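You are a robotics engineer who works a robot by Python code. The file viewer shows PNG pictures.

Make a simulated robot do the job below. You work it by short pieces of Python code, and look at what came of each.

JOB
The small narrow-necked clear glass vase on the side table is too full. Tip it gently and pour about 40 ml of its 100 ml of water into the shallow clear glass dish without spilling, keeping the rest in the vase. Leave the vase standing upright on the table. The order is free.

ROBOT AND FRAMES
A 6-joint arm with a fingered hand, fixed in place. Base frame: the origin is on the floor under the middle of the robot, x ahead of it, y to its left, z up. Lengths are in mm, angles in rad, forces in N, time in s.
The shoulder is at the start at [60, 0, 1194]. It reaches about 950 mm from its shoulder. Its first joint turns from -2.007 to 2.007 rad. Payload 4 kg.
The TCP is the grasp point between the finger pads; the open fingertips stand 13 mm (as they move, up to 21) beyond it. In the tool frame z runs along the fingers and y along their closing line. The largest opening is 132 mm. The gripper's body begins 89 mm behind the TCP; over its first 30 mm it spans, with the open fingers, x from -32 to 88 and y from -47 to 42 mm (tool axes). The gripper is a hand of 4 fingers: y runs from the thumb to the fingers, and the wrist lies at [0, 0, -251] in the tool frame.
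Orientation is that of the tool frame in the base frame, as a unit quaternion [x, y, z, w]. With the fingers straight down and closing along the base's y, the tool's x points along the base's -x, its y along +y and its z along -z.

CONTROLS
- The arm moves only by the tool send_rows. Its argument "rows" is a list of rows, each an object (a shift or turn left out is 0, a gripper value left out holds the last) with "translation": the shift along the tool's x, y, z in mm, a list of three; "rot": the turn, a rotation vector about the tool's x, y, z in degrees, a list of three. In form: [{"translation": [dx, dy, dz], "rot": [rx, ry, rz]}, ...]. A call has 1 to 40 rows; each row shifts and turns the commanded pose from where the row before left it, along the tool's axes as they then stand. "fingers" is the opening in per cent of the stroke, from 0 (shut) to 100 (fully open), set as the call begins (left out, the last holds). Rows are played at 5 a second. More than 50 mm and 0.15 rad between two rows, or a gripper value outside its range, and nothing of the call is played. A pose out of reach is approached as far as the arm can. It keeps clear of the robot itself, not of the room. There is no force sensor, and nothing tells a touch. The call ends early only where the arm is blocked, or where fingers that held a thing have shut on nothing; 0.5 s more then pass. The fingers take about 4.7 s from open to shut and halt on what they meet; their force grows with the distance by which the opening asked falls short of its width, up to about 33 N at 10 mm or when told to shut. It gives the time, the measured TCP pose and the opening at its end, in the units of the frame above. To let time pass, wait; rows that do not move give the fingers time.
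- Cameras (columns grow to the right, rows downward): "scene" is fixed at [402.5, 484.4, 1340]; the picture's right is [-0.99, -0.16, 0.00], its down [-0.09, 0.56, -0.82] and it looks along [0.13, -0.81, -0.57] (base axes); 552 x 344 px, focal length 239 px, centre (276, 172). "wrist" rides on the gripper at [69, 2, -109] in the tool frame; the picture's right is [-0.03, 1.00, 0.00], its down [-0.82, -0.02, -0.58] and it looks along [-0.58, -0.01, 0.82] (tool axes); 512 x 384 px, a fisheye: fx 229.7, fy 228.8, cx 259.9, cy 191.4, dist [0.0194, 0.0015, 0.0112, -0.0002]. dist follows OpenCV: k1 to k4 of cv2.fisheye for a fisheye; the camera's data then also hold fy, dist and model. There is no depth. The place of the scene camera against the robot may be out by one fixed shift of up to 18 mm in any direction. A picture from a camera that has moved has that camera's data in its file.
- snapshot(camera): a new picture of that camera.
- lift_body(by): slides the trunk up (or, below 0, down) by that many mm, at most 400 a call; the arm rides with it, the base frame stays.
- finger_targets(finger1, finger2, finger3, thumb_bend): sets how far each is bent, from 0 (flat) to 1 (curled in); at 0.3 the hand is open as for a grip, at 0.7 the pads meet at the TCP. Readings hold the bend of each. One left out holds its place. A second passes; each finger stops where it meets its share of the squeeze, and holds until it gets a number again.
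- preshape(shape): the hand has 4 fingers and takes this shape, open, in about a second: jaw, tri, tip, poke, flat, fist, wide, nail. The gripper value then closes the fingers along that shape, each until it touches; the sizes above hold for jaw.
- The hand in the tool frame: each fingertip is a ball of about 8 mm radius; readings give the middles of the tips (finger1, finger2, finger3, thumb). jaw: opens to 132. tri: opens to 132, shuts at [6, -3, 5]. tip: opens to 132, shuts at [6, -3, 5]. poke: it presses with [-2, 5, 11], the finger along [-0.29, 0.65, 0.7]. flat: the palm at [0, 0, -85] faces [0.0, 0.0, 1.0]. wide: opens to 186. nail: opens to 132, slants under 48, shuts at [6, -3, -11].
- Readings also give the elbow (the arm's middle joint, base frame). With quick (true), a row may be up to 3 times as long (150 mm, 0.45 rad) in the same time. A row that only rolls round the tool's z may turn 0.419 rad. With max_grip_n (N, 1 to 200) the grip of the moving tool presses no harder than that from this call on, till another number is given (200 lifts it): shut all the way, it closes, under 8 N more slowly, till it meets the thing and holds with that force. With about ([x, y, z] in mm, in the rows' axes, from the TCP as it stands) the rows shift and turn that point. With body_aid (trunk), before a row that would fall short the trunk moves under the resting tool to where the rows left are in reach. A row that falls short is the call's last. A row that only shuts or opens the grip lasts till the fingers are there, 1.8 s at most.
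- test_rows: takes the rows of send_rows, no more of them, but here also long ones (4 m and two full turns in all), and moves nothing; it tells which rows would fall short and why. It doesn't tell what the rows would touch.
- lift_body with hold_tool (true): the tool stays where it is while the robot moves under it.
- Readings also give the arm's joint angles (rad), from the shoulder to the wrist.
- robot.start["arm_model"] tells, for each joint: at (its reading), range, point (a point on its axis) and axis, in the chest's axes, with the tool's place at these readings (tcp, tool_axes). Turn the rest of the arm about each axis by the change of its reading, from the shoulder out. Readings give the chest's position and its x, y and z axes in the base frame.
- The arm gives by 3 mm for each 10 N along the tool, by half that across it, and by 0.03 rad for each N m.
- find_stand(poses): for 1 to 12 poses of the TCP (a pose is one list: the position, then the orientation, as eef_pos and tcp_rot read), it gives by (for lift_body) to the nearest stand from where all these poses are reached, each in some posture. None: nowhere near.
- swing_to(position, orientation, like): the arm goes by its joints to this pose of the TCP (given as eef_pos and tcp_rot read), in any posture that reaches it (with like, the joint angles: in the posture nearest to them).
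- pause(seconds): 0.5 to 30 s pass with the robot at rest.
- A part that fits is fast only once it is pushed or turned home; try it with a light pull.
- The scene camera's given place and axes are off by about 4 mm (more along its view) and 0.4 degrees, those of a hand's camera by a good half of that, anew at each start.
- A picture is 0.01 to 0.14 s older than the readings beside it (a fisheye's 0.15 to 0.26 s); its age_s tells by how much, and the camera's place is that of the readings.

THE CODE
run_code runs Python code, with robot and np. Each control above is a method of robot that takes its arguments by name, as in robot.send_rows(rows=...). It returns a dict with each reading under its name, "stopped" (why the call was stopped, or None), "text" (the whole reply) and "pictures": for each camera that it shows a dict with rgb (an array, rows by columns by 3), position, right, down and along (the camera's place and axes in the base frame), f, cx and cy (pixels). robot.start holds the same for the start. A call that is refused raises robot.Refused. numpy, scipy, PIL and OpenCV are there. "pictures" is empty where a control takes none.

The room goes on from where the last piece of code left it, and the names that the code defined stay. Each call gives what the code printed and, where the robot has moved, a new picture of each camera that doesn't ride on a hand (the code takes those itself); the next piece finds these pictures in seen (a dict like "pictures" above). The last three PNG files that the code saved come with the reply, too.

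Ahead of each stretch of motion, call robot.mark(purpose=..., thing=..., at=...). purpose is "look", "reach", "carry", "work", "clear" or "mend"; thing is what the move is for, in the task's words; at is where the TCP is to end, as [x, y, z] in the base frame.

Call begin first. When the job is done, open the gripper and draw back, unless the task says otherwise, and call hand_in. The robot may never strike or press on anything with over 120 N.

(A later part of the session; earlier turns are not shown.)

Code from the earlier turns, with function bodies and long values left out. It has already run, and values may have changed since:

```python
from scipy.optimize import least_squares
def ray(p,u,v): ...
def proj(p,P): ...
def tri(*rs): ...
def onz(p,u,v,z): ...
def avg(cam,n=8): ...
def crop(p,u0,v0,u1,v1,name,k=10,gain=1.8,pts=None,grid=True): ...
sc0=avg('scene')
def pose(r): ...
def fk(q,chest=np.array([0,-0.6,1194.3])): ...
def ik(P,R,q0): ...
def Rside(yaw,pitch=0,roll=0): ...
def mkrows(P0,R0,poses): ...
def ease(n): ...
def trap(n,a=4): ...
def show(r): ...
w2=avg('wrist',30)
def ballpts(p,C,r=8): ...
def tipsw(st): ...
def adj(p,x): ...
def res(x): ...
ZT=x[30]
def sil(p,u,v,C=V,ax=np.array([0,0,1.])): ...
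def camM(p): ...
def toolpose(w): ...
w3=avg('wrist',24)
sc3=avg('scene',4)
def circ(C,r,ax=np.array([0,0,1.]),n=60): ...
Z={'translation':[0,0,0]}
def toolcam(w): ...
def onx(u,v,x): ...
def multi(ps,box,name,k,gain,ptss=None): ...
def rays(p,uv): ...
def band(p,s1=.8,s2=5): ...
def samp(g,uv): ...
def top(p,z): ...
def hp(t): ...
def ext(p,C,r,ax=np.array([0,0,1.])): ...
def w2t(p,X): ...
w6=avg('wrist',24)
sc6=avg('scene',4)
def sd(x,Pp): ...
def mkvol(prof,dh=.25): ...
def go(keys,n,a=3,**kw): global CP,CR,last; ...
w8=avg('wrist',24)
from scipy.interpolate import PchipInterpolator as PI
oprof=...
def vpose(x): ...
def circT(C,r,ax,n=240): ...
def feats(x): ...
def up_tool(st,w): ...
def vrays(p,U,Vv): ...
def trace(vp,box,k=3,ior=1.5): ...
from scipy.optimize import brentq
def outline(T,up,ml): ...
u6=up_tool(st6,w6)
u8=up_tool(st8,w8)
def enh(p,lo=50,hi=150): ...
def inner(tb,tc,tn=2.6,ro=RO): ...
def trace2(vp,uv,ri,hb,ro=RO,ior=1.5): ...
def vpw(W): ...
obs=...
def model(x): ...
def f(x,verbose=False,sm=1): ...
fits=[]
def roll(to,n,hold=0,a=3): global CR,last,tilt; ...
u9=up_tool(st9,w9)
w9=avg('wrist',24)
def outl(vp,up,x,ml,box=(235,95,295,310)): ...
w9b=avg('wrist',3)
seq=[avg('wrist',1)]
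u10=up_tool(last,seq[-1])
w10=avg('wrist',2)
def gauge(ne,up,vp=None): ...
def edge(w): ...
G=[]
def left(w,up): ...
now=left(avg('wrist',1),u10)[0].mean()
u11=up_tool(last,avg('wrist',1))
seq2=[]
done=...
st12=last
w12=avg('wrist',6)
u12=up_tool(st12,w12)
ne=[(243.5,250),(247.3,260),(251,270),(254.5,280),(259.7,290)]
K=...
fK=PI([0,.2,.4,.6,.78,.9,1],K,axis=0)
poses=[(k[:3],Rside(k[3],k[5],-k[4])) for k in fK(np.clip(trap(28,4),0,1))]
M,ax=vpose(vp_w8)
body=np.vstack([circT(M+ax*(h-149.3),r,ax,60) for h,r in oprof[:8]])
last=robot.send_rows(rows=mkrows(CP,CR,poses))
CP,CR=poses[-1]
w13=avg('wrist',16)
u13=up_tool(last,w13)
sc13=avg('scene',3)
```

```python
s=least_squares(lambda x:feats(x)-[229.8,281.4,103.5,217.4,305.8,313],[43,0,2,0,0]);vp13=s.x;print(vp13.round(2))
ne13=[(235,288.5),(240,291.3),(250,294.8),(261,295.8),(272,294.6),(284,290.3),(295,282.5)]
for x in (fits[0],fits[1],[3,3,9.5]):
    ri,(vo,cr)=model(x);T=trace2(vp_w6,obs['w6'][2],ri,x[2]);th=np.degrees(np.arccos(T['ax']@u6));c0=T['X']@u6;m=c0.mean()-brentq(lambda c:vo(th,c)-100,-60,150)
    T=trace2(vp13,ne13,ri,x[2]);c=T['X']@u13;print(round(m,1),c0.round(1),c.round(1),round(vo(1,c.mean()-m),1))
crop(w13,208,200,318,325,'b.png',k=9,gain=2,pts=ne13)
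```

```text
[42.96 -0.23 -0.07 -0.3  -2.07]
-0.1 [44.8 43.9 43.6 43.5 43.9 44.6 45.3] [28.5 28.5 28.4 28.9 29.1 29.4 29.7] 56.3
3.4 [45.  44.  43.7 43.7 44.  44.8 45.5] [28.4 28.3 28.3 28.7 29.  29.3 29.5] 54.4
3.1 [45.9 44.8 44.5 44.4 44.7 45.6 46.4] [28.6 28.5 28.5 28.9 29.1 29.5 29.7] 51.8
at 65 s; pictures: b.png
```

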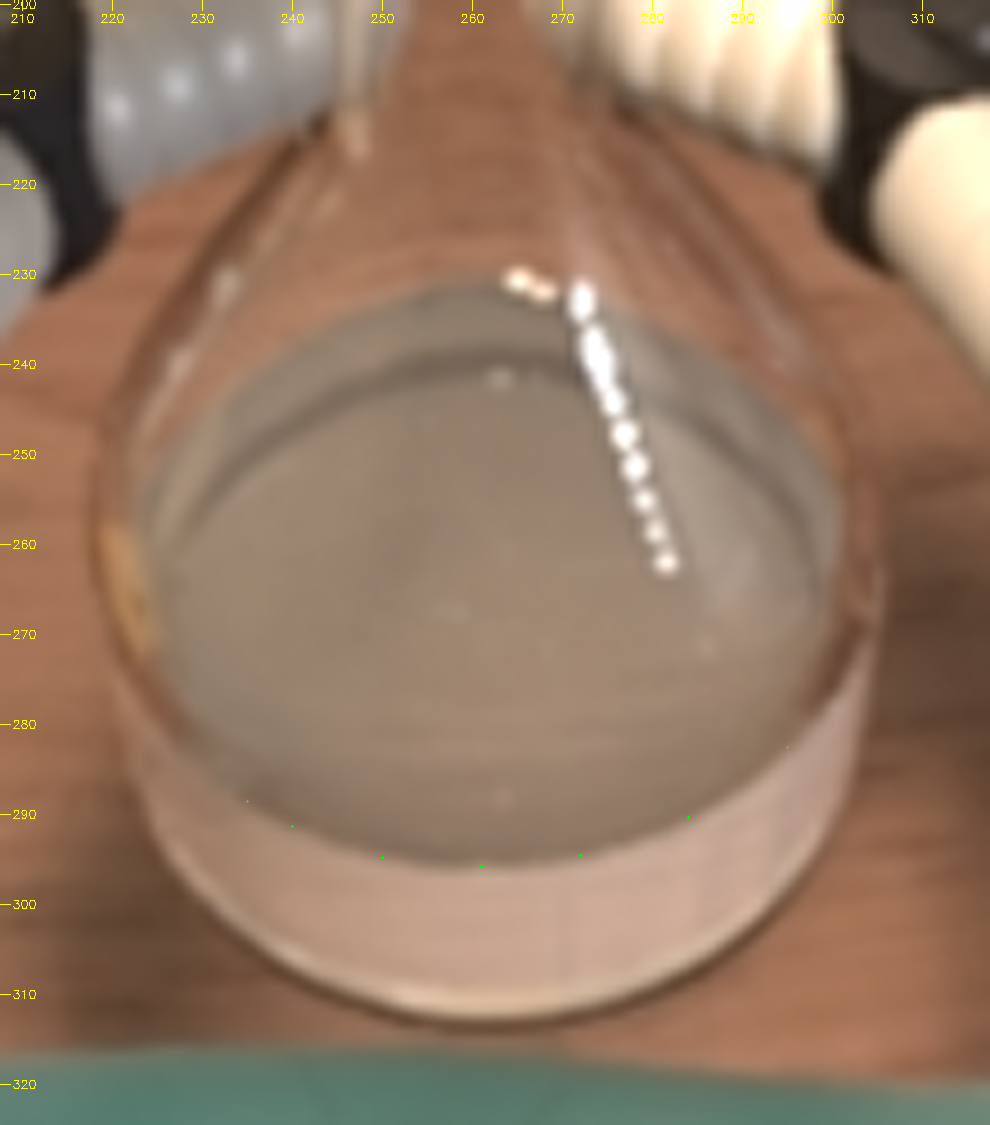

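```python
P1=CP-[0,0,1.2];last=robot.send_rows(rows=mkrows(CP,CR,[(P1,CR)]));CP=P1;show(last)
robot.mark(purpose='clear',thing='small narrow-necked glass vase',at=[610,-50,869])
last=robot.send_rows(rows=[Z],fingers=40);show(last)
w14=avg('wrist',12);st14=last
assert last['opening']>35
Pe=np.array([610,-49.7,869.])
poses=[(CP+(Pe-CP)*t,Rside(-5,2*(1-t))) for t in ease(9)]
last=robot.send_rows(rows=mkrows(CP,CR,poses),fingers=100);CP,CR=poses[-1];show(last)
w15=avg('wrist',24);st15=last;sc15=avg('scene',4)
multi([w2,w15],(222,135,300,238),'a.png',11,1.9)
multi([w3,w14],(208,200,318,325),'b.png',8,2.0)
crop(w15,0,0,512,384,'c.png',k=3,gain=1.5,grid=False)
```

```text
{'stopped': None, 'clock': 65.7, 'eef_pos': [709.6, -58.0, 868.4], 'tcp_rot': [0.718, -0.029, 0.694, 0.033], 'opening': 14.8, 'bend': [0.68, 0.67, 0.68, 0.66], 'fingertips': [[18.7, 13.0, 3.3], [-18.0, 14.8, 4.4], [-17.5, -12.1, 2.9], [18.3, -10.8, 3.5]], 'joint angles': [0.091, 1.052, 0.0, 2.063, -0.003, -1.511, 1.564], 'chest position': [-0.3, -0.8, 1013.4]}
{'stopped': None, 'clock': 67.2, 'eef_pos': [711.0, -59.1, 865.7], 'tcp_rot': [0.719, -0.029, 0.694, 0.033], 'opening': 52.7, 'bend': [0.54, 0.54, 0.54, 0.54], 'fingertips': [[17.5, 34.3, 4.8], [-17.9, 34.9, 5.1], [-18.5, -34.1, 5.3], [18.1, -34.3, 5.8]], 'joint angles': [0.091, 1.056, 0.0, 2.061, -0.003, -1.511, 1.564], 'chest position': [-0.0, -0.8, 1013.4]}
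{'stopped': None, 'clock': 69.5, 'eef_pos': [608.7, -49.7, 868.3], 'tcp_rot': [0.706, -0.031, 0.707, 0.032], 'opening': 131.7, 'bend': [0.3, 0.3, 0.3, 0.3], 'fingertips': [[17.5, 74.1, 5.1], [-17.4, 73.8, 5.9], [-17.4, -73.9, 4.7], [17.5, -73.6, 5.8]], 'joint angles': [0.091, 1.084, 0.0, 2.386, -0.003, -1.902, 1.569], 'chest position': [0.1, -0.8, 1013.4]}
at 70 s; pictures: scene, a.png, b.png, c.png
```

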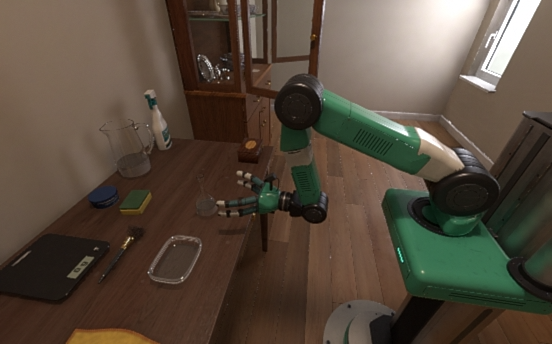

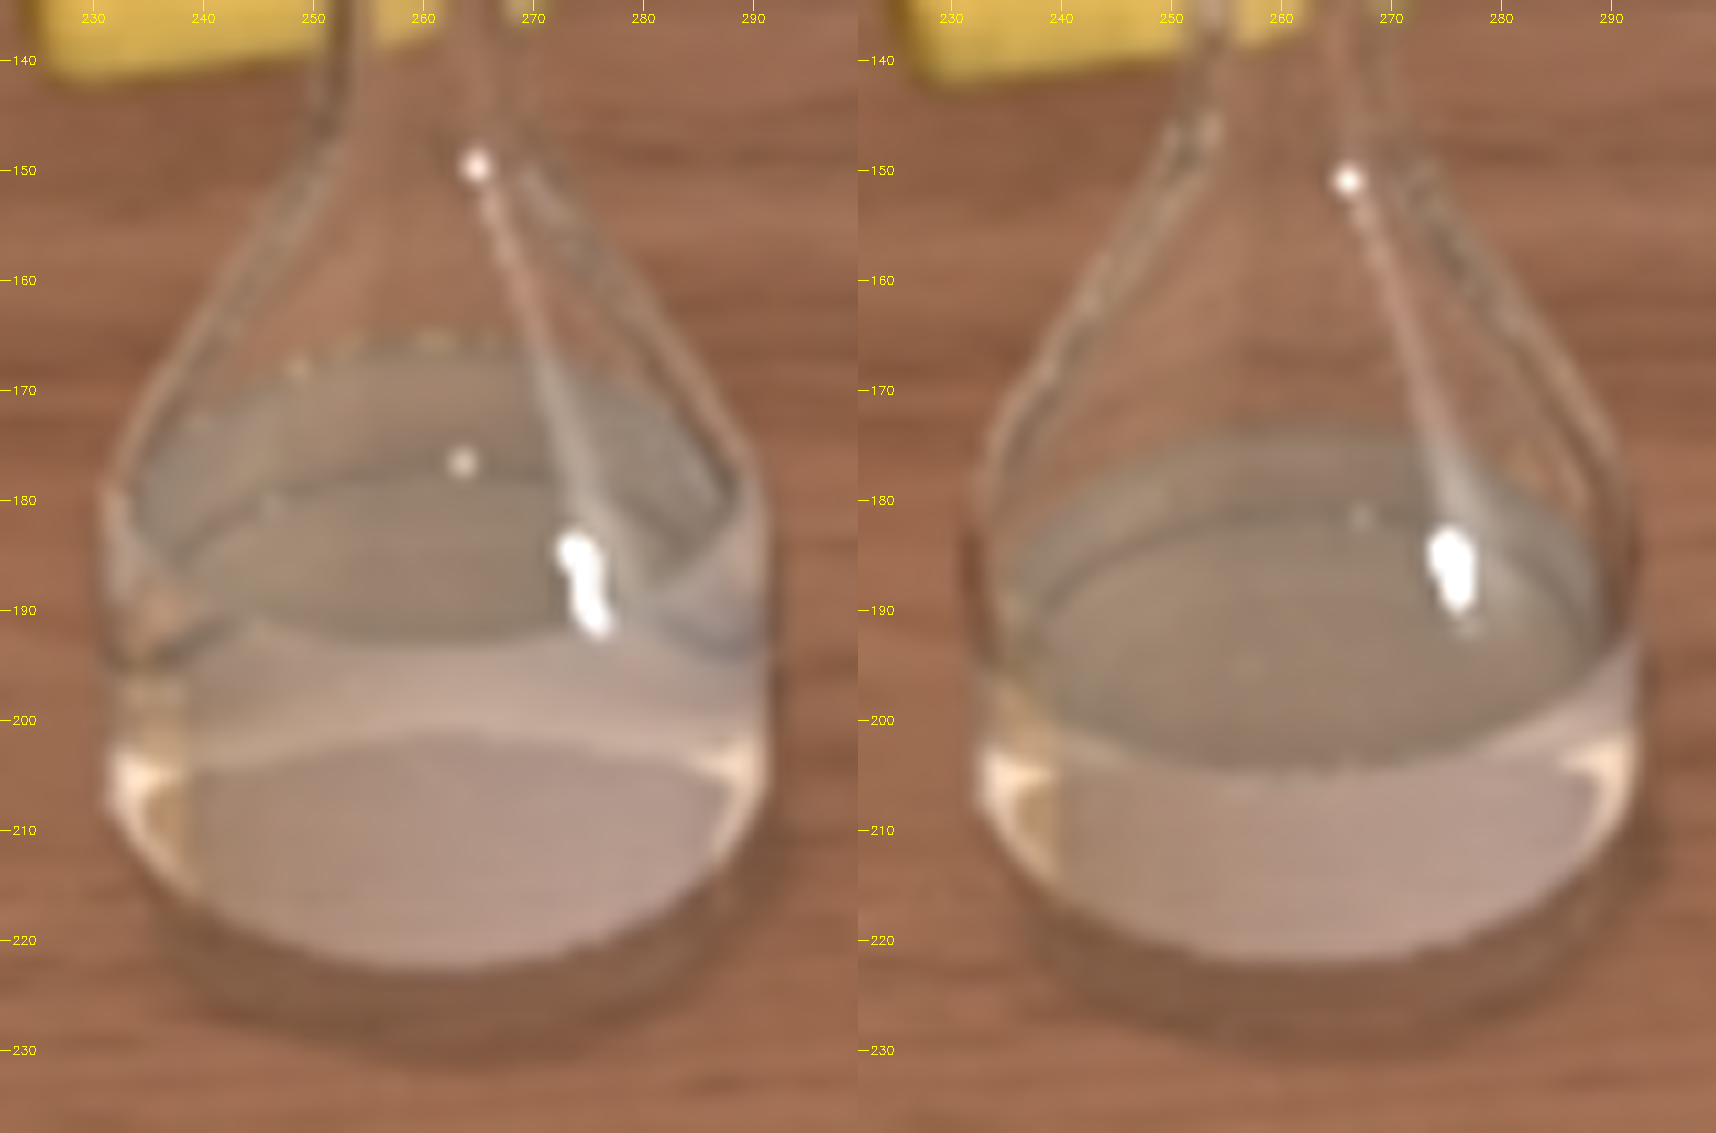

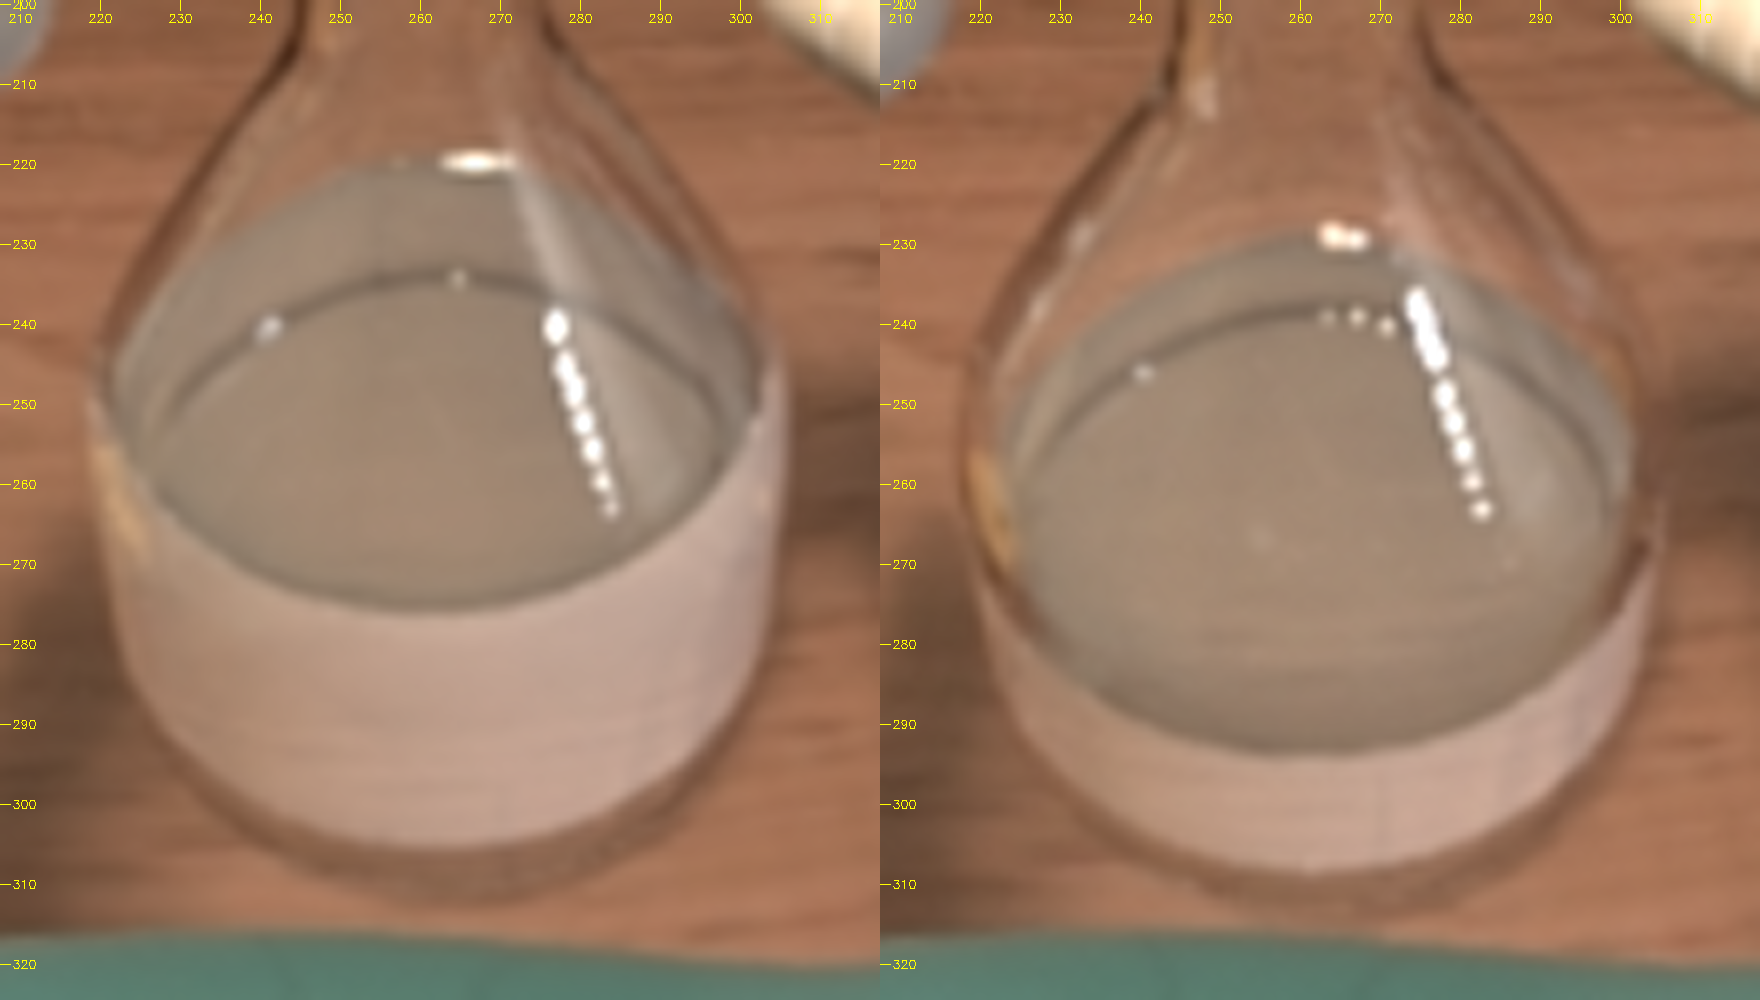

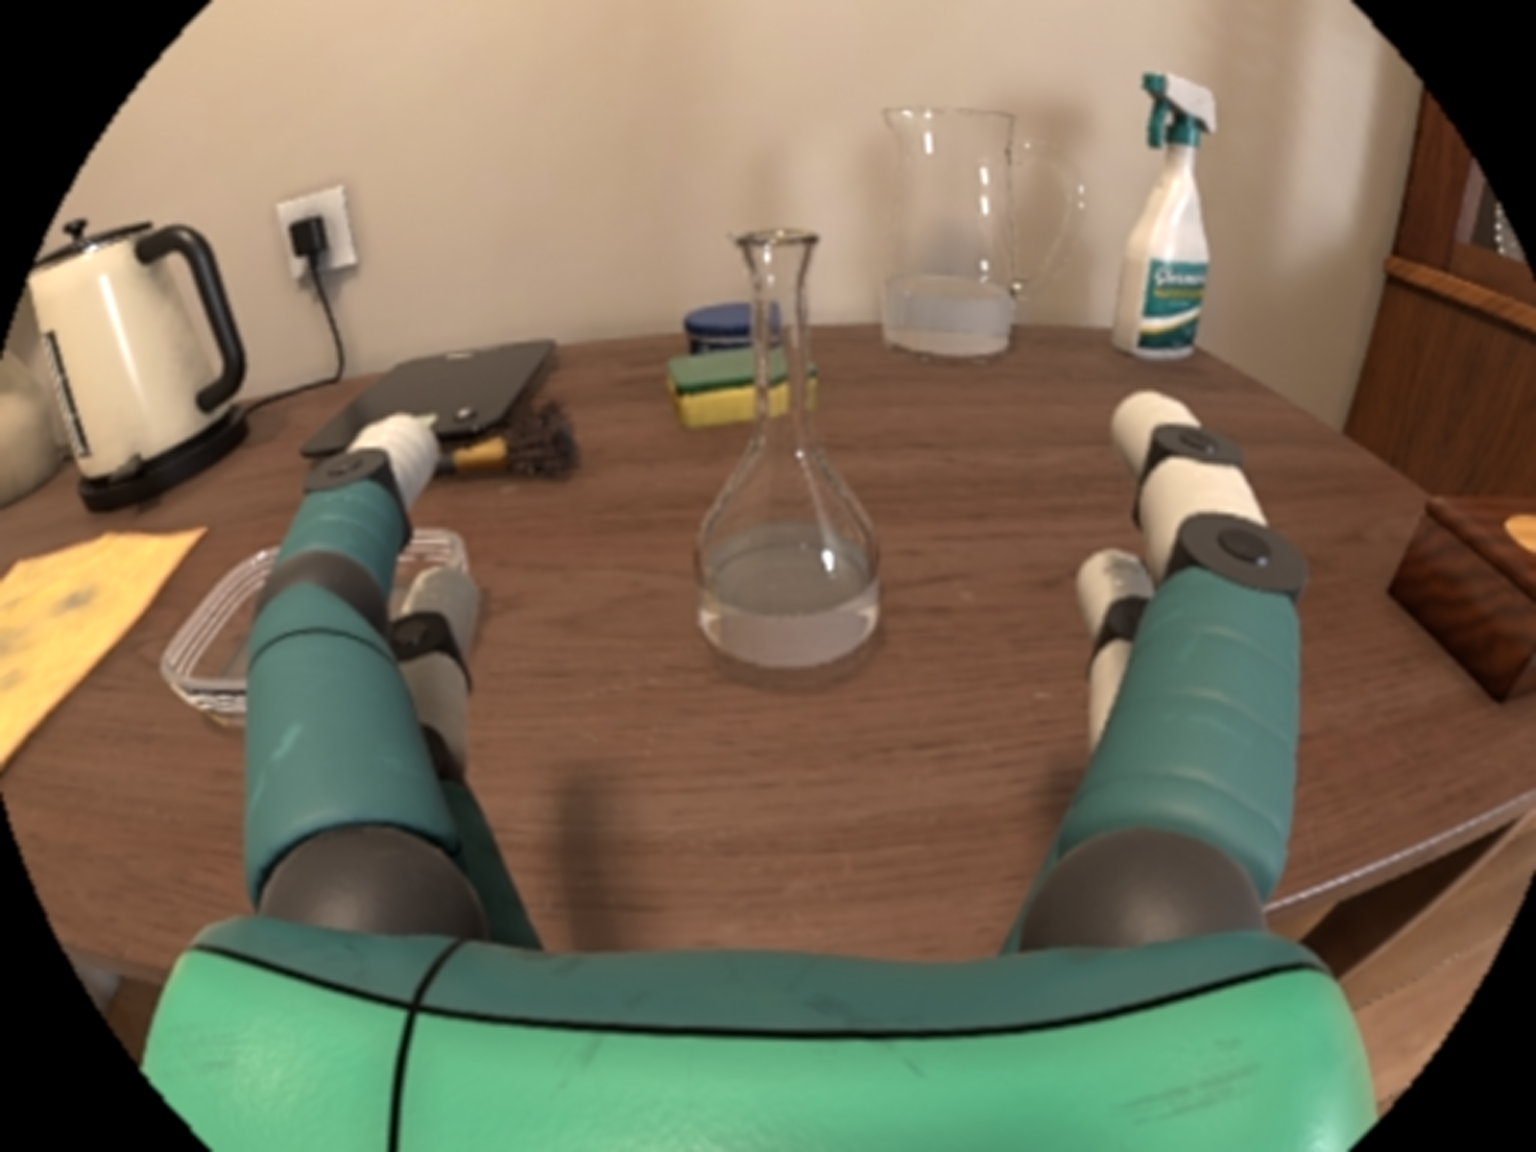

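```python
vp,up,ne=obs['w2'][:3]
ne15=np.array([(240,200.5),(246,202.9),(254,204.6),(262,204.9),(271,204.2),(281,201),(287,197.2)])+[-1.1,.4]
for x in (fits[0],fits[1],[3,3,9.5]):
    ri,(vo,cr)=model(x);c0=trace2(vp,ne,ri,x[2])['X']@up;m=c0.mean()-brentq(lambda c:vo(1,c)-100,-60,150)
    c=trace2(vp,ne15,ri,x[2])['X']@up;print(c0.mean().round(1),c.mean().round(1),round(vo(1,c.mean()-m),1))
multi([sc0,sc15],(125,165,240,310),'a.png',8,2)
```

```text
44.2 30.3 60.6
44.3 30.3 59.0
44.8 30.4 57.3
at 70 s; pictures: a.png
```

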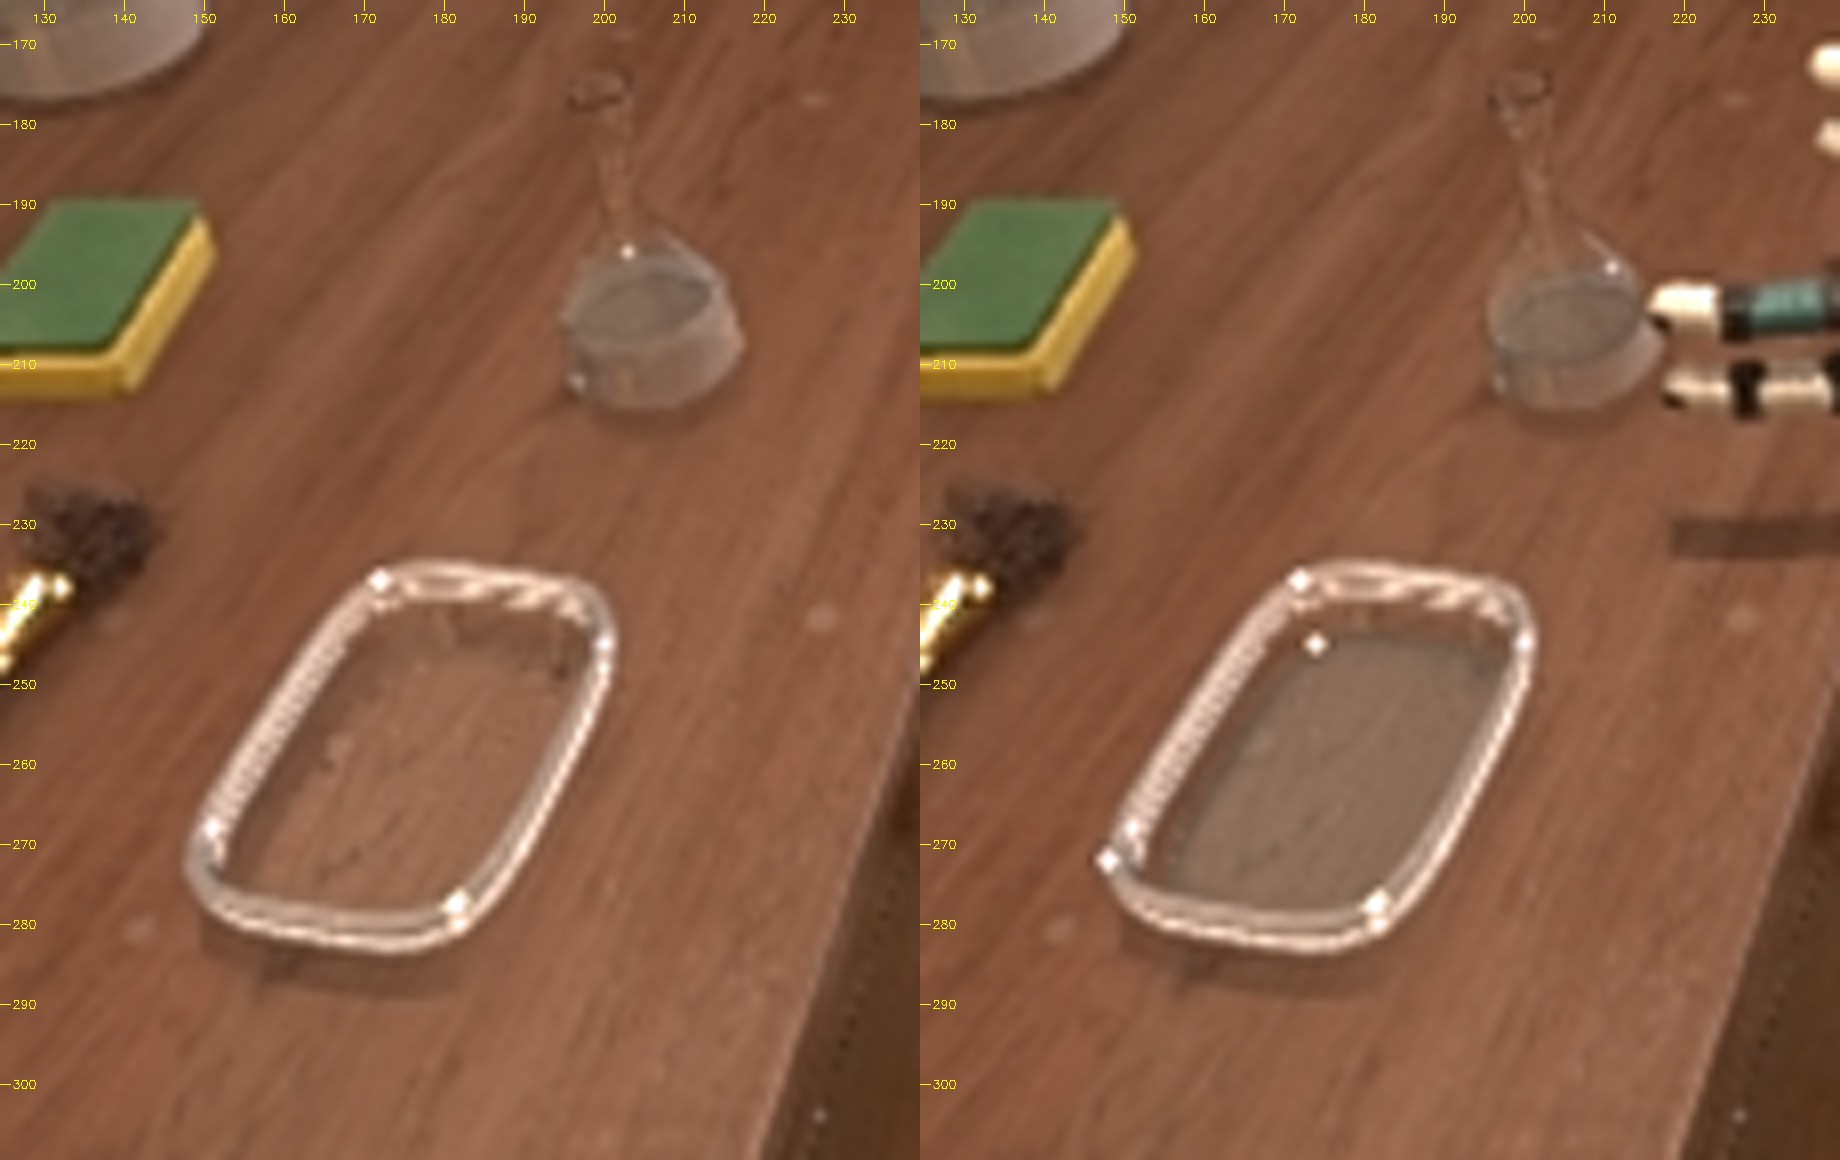

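Request:
hand_in()

```text
Handed in.
```

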